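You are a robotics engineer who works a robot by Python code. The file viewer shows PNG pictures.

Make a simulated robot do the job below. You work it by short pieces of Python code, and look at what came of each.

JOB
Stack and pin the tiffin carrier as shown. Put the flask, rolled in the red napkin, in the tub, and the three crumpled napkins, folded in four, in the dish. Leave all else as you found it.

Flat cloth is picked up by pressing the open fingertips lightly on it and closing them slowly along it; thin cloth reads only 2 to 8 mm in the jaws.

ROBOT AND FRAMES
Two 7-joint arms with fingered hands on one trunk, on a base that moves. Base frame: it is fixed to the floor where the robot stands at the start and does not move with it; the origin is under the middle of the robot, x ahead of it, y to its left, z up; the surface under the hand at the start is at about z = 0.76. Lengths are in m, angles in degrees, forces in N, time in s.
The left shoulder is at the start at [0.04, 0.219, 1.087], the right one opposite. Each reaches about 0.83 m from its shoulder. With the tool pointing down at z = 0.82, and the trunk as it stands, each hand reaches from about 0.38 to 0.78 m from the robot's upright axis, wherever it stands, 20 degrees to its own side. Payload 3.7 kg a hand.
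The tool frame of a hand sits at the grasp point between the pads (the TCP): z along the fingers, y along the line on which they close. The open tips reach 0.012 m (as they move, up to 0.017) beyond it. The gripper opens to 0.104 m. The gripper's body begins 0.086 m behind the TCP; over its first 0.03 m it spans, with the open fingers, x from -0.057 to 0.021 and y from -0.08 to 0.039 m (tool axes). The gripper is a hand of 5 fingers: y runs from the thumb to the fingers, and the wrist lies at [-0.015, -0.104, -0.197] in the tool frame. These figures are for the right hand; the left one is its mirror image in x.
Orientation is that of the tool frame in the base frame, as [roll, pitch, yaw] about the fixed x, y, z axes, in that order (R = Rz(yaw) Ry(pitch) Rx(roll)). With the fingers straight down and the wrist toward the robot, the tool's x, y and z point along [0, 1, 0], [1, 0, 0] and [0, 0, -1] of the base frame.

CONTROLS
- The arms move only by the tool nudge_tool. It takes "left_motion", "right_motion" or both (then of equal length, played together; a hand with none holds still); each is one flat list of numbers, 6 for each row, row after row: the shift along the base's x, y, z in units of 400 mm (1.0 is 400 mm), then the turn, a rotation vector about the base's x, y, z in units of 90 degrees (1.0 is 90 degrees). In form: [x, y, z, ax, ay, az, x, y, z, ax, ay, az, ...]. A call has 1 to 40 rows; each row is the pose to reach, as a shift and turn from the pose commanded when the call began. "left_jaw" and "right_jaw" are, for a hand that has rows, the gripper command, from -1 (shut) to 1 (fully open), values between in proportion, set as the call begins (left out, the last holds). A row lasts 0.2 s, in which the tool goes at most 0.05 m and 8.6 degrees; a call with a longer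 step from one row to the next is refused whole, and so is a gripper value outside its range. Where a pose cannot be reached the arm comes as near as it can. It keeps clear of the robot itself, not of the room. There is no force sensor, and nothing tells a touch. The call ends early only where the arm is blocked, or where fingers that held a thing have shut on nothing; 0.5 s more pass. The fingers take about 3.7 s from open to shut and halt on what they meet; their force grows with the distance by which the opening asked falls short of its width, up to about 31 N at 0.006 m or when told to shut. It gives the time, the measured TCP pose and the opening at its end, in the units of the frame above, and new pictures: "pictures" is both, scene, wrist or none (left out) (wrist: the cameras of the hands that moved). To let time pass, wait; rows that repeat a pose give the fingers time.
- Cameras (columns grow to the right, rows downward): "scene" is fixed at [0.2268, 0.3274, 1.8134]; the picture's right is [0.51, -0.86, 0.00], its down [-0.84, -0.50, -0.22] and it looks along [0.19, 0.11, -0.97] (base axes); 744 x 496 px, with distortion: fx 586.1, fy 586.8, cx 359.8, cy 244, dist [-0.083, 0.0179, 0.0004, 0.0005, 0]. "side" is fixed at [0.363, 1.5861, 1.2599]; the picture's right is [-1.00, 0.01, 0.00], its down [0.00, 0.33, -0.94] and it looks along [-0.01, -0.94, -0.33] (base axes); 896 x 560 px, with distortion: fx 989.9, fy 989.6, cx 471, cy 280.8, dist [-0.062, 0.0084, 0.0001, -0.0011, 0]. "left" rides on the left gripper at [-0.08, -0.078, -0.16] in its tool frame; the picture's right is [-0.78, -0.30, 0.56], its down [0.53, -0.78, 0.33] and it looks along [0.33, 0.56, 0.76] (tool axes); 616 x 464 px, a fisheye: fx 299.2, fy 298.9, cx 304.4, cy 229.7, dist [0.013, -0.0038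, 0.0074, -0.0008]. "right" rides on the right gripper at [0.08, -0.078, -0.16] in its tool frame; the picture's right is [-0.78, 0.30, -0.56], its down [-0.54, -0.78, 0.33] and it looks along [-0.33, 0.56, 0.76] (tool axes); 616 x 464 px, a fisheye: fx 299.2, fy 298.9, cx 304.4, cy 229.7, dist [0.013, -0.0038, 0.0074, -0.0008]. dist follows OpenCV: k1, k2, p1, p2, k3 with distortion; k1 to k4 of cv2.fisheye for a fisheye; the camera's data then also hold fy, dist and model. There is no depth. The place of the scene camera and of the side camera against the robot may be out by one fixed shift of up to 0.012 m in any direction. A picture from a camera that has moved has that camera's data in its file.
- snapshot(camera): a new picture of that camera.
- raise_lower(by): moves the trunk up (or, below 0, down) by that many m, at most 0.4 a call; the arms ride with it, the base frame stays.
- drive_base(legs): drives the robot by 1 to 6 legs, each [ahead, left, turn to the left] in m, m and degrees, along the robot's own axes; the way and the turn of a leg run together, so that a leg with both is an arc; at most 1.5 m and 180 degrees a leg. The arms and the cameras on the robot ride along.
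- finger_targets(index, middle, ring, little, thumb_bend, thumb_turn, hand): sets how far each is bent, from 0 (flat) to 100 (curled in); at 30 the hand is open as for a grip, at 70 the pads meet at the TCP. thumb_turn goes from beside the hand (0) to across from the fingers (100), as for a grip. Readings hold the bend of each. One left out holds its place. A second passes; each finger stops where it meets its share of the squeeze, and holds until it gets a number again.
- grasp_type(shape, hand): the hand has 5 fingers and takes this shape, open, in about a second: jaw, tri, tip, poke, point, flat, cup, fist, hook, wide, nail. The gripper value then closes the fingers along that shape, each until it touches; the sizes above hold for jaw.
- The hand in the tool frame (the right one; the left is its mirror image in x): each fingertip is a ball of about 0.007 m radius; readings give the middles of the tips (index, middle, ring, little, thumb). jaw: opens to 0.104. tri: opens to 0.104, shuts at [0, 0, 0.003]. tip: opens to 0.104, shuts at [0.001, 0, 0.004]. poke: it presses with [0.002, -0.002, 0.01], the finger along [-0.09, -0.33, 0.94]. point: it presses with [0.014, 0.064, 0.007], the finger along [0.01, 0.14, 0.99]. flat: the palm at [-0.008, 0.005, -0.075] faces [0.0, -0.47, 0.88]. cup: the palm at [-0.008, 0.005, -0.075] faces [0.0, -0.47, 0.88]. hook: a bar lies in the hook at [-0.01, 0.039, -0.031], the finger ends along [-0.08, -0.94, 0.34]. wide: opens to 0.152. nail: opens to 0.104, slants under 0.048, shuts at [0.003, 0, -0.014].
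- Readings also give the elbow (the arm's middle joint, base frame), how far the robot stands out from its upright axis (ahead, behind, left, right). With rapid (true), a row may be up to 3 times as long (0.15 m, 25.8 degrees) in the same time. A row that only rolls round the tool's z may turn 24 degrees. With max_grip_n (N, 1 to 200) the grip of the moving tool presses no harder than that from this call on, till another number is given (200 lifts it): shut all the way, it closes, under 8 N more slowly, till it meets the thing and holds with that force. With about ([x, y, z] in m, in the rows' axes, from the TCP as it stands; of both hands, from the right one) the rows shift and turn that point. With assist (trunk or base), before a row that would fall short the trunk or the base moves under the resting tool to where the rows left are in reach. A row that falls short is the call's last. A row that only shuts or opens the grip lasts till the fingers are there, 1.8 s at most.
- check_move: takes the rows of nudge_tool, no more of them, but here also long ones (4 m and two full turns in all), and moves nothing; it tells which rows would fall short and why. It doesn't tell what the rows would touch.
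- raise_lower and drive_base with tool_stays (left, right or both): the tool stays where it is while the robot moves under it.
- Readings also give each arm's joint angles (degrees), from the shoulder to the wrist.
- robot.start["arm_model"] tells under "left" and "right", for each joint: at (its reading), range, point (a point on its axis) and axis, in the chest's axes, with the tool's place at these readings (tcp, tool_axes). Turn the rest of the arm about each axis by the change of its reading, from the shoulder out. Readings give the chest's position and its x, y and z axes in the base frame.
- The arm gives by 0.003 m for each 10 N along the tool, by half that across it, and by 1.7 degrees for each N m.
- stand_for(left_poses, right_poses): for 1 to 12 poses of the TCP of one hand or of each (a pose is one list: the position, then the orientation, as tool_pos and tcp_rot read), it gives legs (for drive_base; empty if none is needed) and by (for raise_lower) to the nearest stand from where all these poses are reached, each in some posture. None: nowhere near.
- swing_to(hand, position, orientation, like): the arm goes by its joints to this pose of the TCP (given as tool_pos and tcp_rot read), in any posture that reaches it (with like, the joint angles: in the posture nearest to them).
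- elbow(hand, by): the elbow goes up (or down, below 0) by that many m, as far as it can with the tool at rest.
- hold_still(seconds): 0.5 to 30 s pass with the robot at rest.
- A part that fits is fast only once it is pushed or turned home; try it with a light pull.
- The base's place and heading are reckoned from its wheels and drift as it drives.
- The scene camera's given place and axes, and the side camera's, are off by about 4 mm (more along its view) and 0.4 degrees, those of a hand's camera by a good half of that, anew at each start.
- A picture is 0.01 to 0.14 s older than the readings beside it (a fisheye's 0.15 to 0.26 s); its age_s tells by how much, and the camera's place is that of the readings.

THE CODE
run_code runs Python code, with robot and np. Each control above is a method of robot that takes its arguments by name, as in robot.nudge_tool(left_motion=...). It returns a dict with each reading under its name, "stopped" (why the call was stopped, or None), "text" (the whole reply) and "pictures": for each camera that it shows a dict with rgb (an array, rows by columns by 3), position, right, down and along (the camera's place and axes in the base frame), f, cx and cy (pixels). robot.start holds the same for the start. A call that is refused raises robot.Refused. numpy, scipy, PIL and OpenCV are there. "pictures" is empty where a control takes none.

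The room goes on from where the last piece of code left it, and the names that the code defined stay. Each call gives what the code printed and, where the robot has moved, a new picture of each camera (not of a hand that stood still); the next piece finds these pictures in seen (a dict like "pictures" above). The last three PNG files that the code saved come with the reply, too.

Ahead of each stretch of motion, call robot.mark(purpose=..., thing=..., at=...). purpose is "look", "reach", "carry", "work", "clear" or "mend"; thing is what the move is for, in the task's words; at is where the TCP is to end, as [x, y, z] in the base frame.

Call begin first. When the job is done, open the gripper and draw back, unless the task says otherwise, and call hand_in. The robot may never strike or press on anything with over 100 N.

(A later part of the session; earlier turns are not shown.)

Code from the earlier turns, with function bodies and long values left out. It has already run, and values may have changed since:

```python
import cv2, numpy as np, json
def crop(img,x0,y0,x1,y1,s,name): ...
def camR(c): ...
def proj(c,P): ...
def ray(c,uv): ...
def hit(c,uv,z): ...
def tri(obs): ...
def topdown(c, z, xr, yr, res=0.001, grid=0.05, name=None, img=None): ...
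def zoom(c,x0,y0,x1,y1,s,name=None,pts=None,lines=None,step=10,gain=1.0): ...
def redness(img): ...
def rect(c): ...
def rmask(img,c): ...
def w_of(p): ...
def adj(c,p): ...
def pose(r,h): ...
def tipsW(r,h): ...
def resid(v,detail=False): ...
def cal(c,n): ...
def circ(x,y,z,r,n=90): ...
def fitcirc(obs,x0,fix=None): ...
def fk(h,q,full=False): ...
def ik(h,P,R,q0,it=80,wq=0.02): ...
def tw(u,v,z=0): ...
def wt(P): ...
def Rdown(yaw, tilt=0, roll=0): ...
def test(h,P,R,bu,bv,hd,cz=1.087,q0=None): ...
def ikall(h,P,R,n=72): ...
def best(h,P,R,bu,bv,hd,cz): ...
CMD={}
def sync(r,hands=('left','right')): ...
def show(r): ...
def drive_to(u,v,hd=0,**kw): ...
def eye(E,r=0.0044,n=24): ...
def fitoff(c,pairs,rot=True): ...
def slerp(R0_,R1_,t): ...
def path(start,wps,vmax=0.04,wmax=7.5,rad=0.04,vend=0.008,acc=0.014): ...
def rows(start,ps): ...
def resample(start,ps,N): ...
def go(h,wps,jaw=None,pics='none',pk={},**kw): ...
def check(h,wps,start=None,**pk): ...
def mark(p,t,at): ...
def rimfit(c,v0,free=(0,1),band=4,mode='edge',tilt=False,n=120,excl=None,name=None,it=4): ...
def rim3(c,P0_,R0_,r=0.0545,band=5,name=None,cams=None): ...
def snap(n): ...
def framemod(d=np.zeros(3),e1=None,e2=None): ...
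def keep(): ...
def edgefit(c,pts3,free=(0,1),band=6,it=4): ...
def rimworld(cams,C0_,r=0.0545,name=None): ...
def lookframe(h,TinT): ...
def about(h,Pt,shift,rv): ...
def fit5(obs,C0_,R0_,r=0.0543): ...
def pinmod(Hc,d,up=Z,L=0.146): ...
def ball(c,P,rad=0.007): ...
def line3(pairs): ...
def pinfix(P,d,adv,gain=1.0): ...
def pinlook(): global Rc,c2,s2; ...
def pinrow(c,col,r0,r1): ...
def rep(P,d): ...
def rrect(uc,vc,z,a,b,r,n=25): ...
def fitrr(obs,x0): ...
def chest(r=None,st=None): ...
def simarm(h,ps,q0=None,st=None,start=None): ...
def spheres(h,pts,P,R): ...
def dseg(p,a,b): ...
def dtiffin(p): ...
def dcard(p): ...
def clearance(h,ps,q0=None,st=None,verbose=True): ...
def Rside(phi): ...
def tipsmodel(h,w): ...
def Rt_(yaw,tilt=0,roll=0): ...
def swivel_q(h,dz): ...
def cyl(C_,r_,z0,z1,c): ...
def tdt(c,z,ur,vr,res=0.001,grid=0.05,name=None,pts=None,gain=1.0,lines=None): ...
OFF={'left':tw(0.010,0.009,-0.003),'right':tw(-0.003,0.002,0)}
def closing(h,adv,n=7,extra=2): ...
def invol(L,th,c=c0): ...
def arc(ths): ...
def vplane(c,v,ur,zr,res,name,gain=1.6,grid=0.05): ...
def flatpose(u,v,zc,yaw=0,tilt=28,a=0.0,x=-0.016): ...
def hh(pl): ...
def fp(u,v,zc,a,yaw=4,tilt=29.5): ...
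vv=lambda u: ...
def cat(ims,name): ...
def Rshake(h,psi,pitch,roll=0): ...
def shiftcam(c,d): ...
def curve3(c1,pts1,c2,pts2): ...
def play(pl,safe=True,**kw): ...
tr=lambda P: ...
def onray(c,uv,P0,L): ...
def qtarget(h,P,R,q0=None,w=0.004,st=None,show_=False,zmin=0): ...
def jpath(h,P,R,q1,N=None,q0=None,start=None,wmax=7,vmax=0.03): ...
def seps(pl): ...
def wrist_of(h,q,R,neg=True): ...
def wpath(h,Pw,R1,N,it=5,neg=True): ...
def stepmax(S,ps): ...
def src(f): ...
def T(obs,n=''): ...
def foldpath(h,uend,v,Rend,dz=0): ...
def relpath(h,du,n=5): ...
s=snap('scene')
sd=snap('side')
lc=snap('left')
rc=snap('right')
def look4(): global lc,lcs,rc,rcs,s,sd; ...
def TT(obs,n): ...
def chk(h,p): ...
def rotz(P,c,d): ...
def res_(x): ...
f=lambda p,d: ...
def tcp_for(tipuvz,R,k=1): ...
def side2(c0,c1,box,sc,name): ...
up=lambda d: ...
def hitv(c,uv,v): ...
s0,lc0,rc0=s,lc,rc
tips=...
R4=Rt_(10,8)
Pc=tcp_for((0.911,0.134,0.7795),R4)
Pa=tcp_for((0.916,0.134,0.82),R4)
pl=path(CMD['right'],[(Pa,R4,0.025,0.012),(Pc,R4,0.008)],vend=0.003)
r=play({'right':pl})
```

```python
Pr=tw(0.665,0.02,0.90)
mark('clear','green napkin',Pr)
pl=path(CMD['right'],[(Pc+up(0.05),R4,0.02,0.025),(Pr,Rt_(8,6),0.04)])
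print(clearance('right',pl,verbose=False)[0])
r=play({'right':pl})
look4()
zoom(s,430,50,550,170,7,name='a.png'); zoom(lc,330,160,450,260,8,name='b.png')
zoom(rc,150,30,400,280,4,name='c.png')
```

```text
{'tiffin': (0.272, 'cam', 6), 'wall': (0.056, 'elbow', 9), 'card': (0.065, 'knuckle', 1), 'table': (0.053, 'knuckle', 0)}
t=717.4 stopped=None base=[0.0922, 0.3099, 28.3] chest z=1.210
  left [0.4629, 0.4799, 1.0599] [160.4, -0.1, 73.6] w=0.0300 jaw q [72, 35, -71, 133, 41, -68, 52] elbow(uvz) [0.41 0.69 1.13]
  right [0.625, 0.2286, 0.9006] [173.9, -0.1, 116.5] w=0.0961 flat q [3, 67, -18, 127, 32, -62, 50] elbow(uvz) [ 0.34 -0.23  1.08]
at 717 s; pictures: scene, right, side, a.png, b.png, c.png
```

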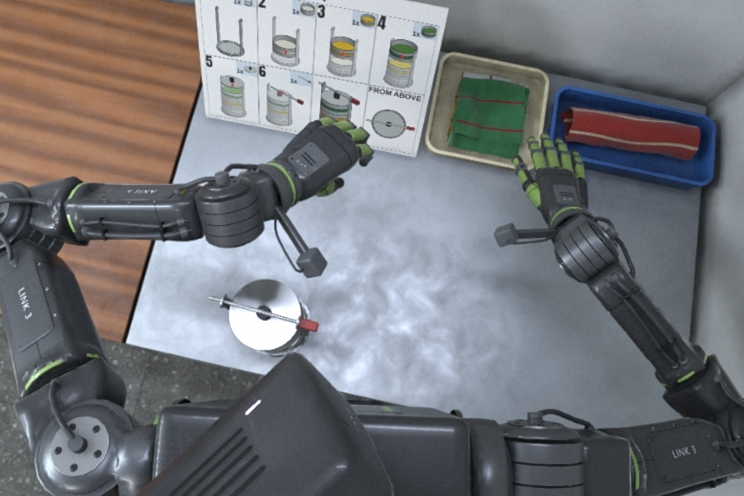

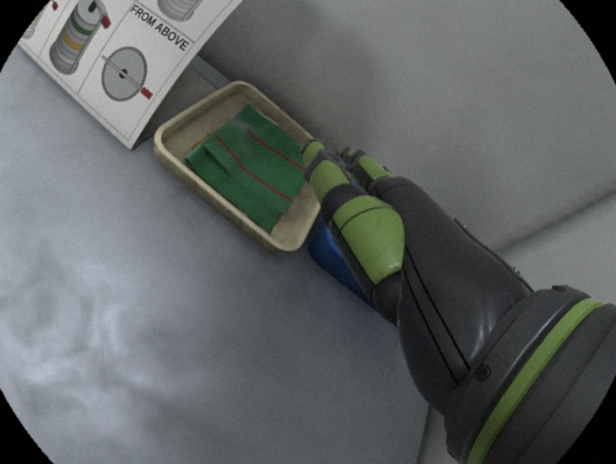

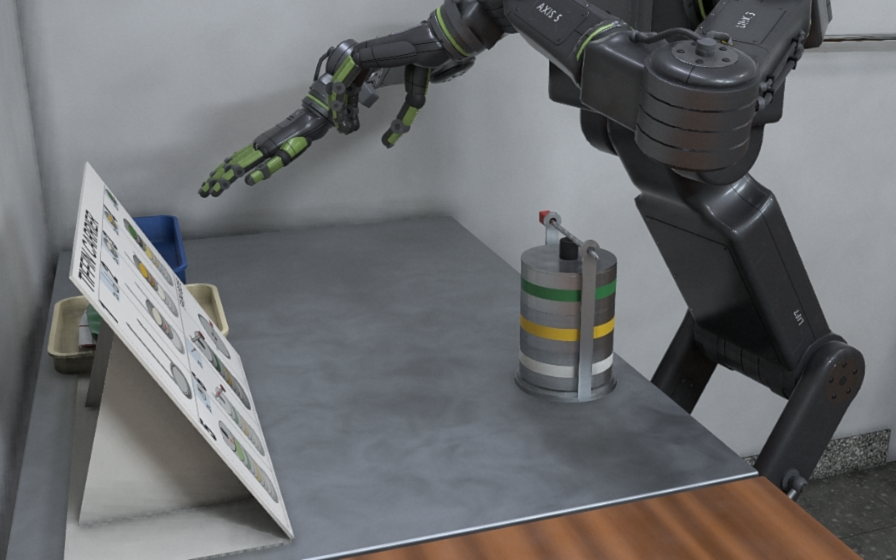

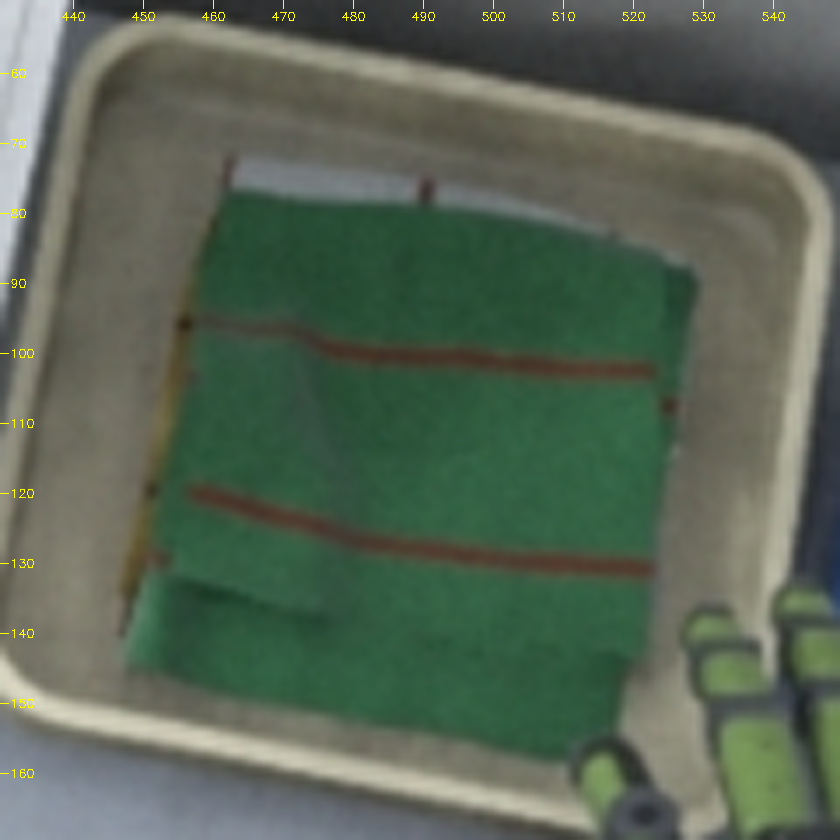

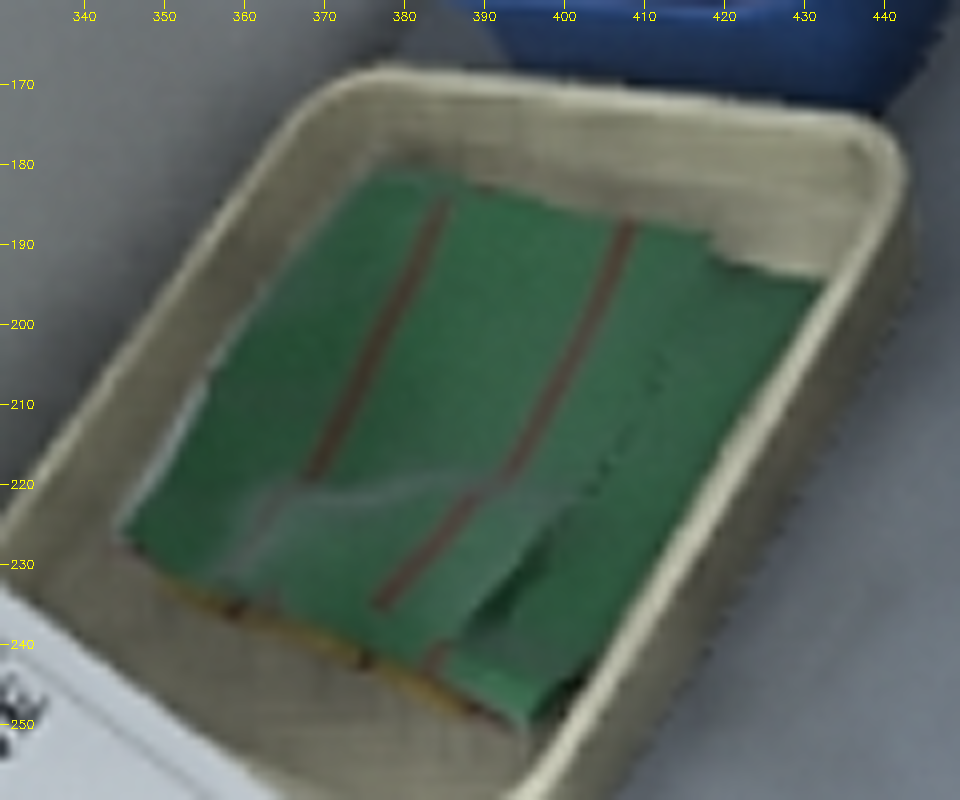

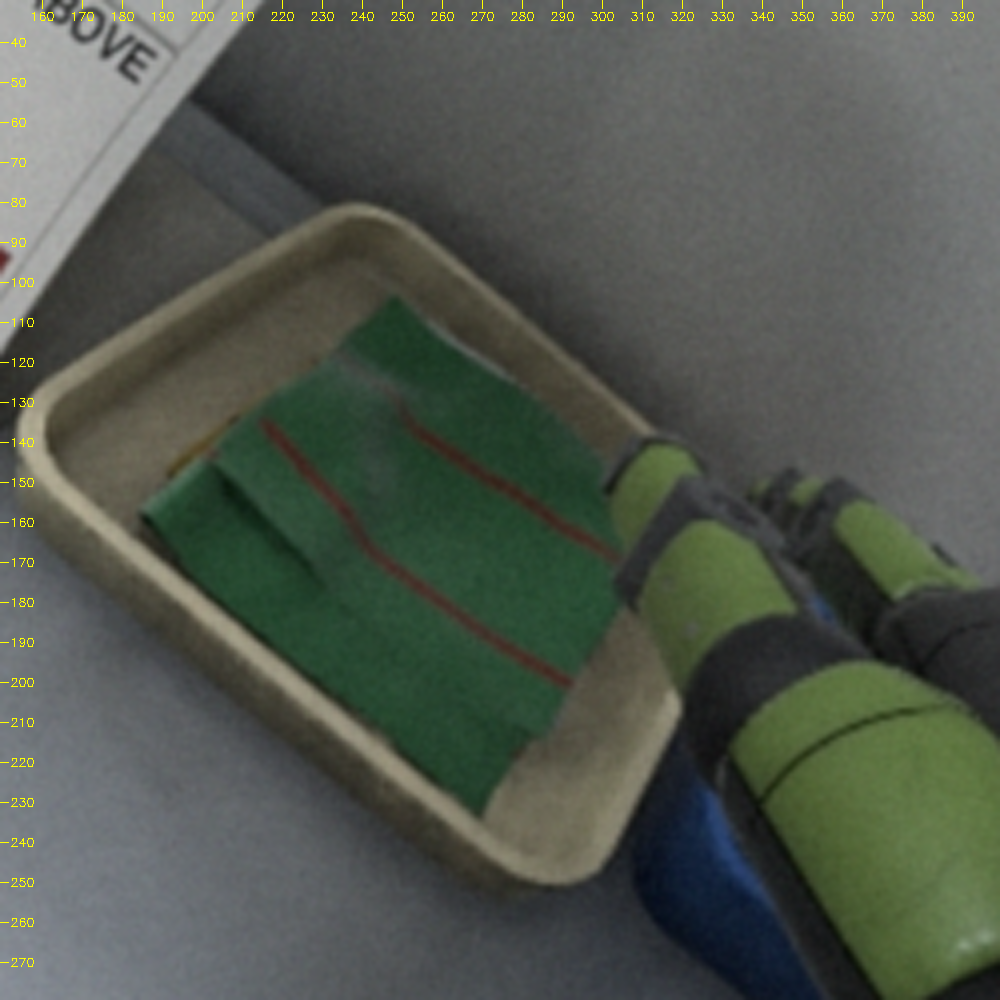

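```python
Pl=CMD['left'][0]+up(0.01)
mark('clear','hands',Pl)
r=play({'left':[(Pl,CMD['left'][1])]},jaw={'left':1.0})
print(r['left_grip_width'],r['right_grip_width'])
look4()
zoom(sd,490,190,640,420,4,name='a.png')
zoom(s,540,70,730,200,5,name='b.png')
zoom(s,190,0,460,170,4,name='c.png')
```

```text
t=718.1 stopped=None base=[0.0923, 0.3099, 28.3] chest z=1.210
  left [0.4624, 0.4795, 1.0703] [160.4, -0.2, 73.7] w=0.0977 jaw q [73, 35, -70, 133, 43, -69, 52] elbow(uvz) [0.42 0.69 1.14]
  right [0.6248, 0.2284, 0.9003] [174.1, -0.1, 116.5] w=0.0961 flat q [3, 67, -18, 127, 32, -62, 50] elbow(uvz) [ 0.34 -0.23  1.08]
0.0977 0.0961
at 718 s; pictures: scene, left, side, a.png, b.png, c.png
```

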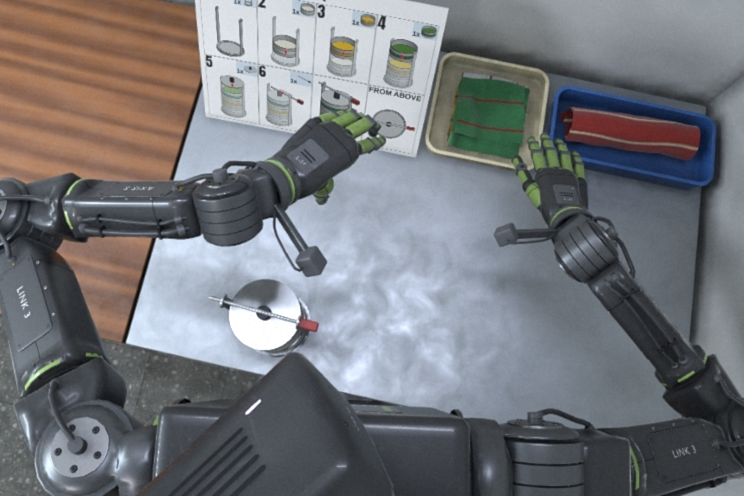

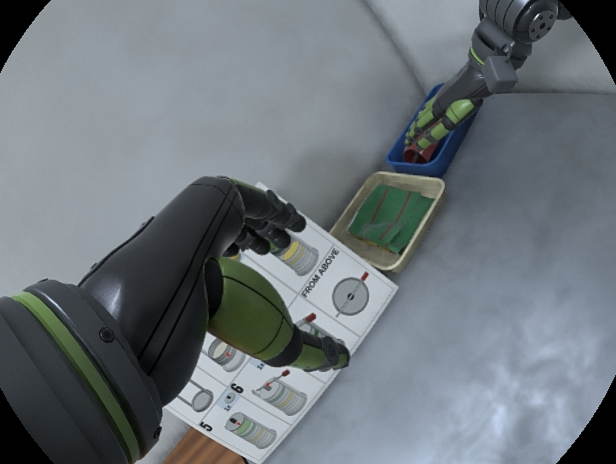

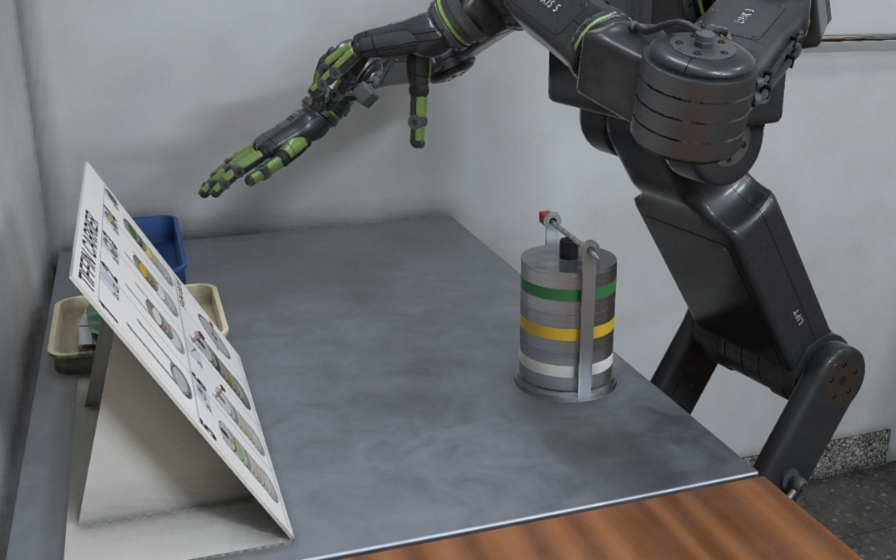

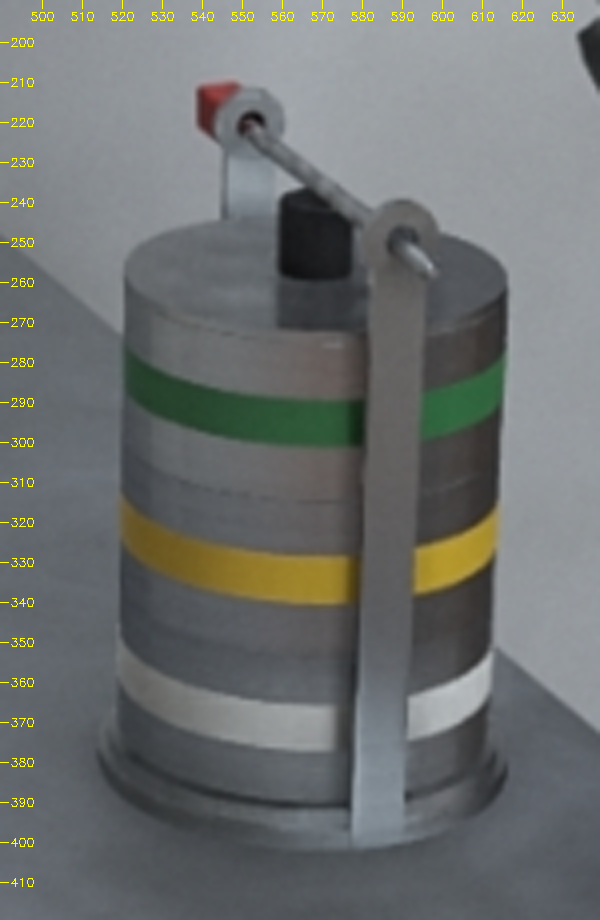

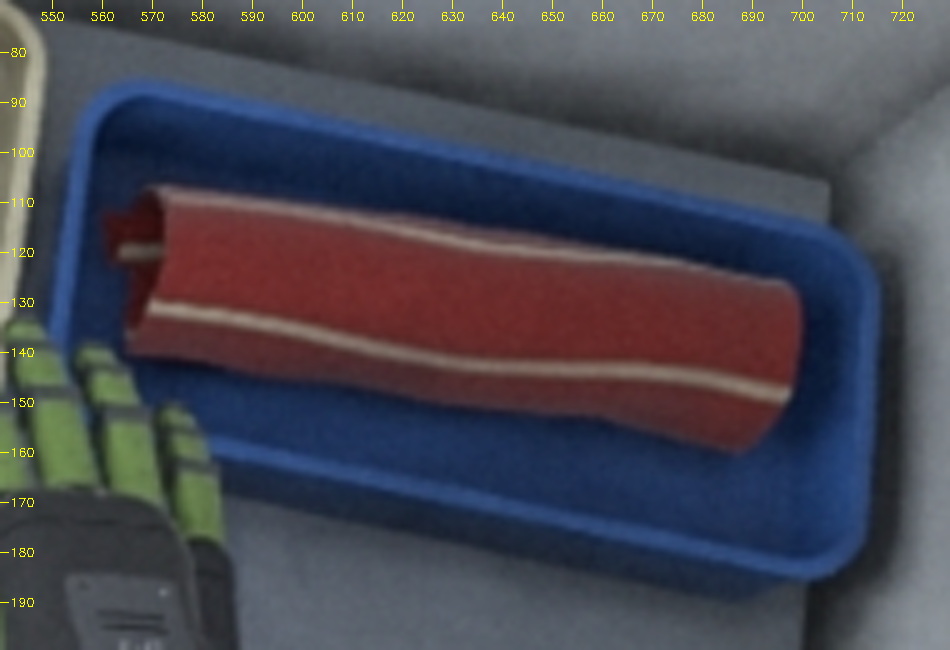

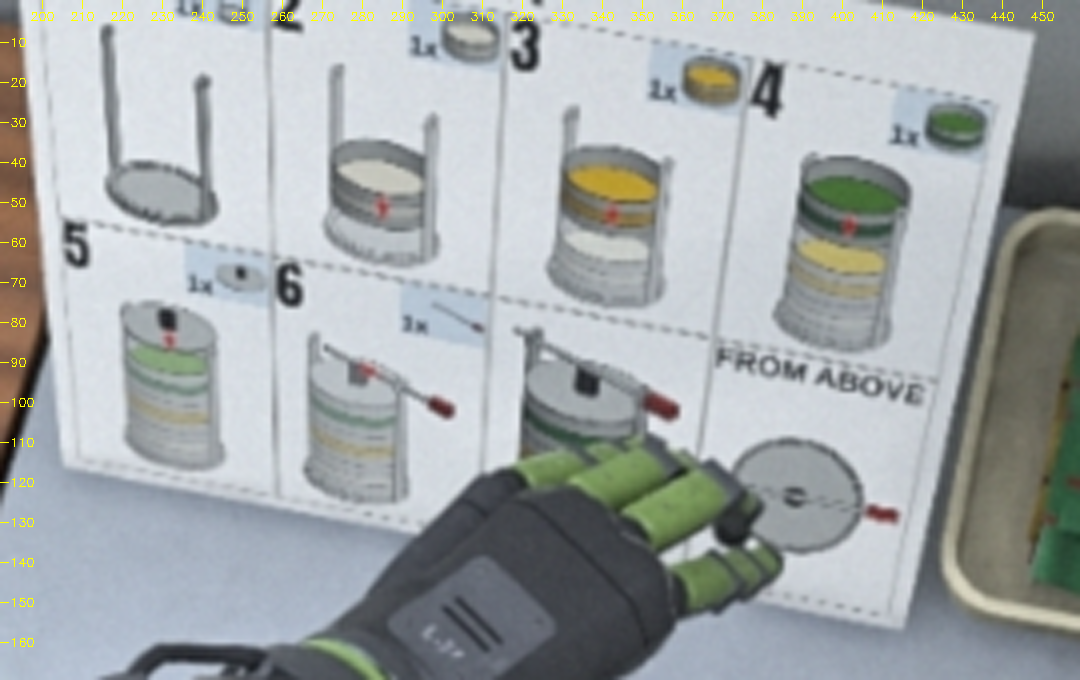

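Request:
hand_in()

```text
Handed in.
```

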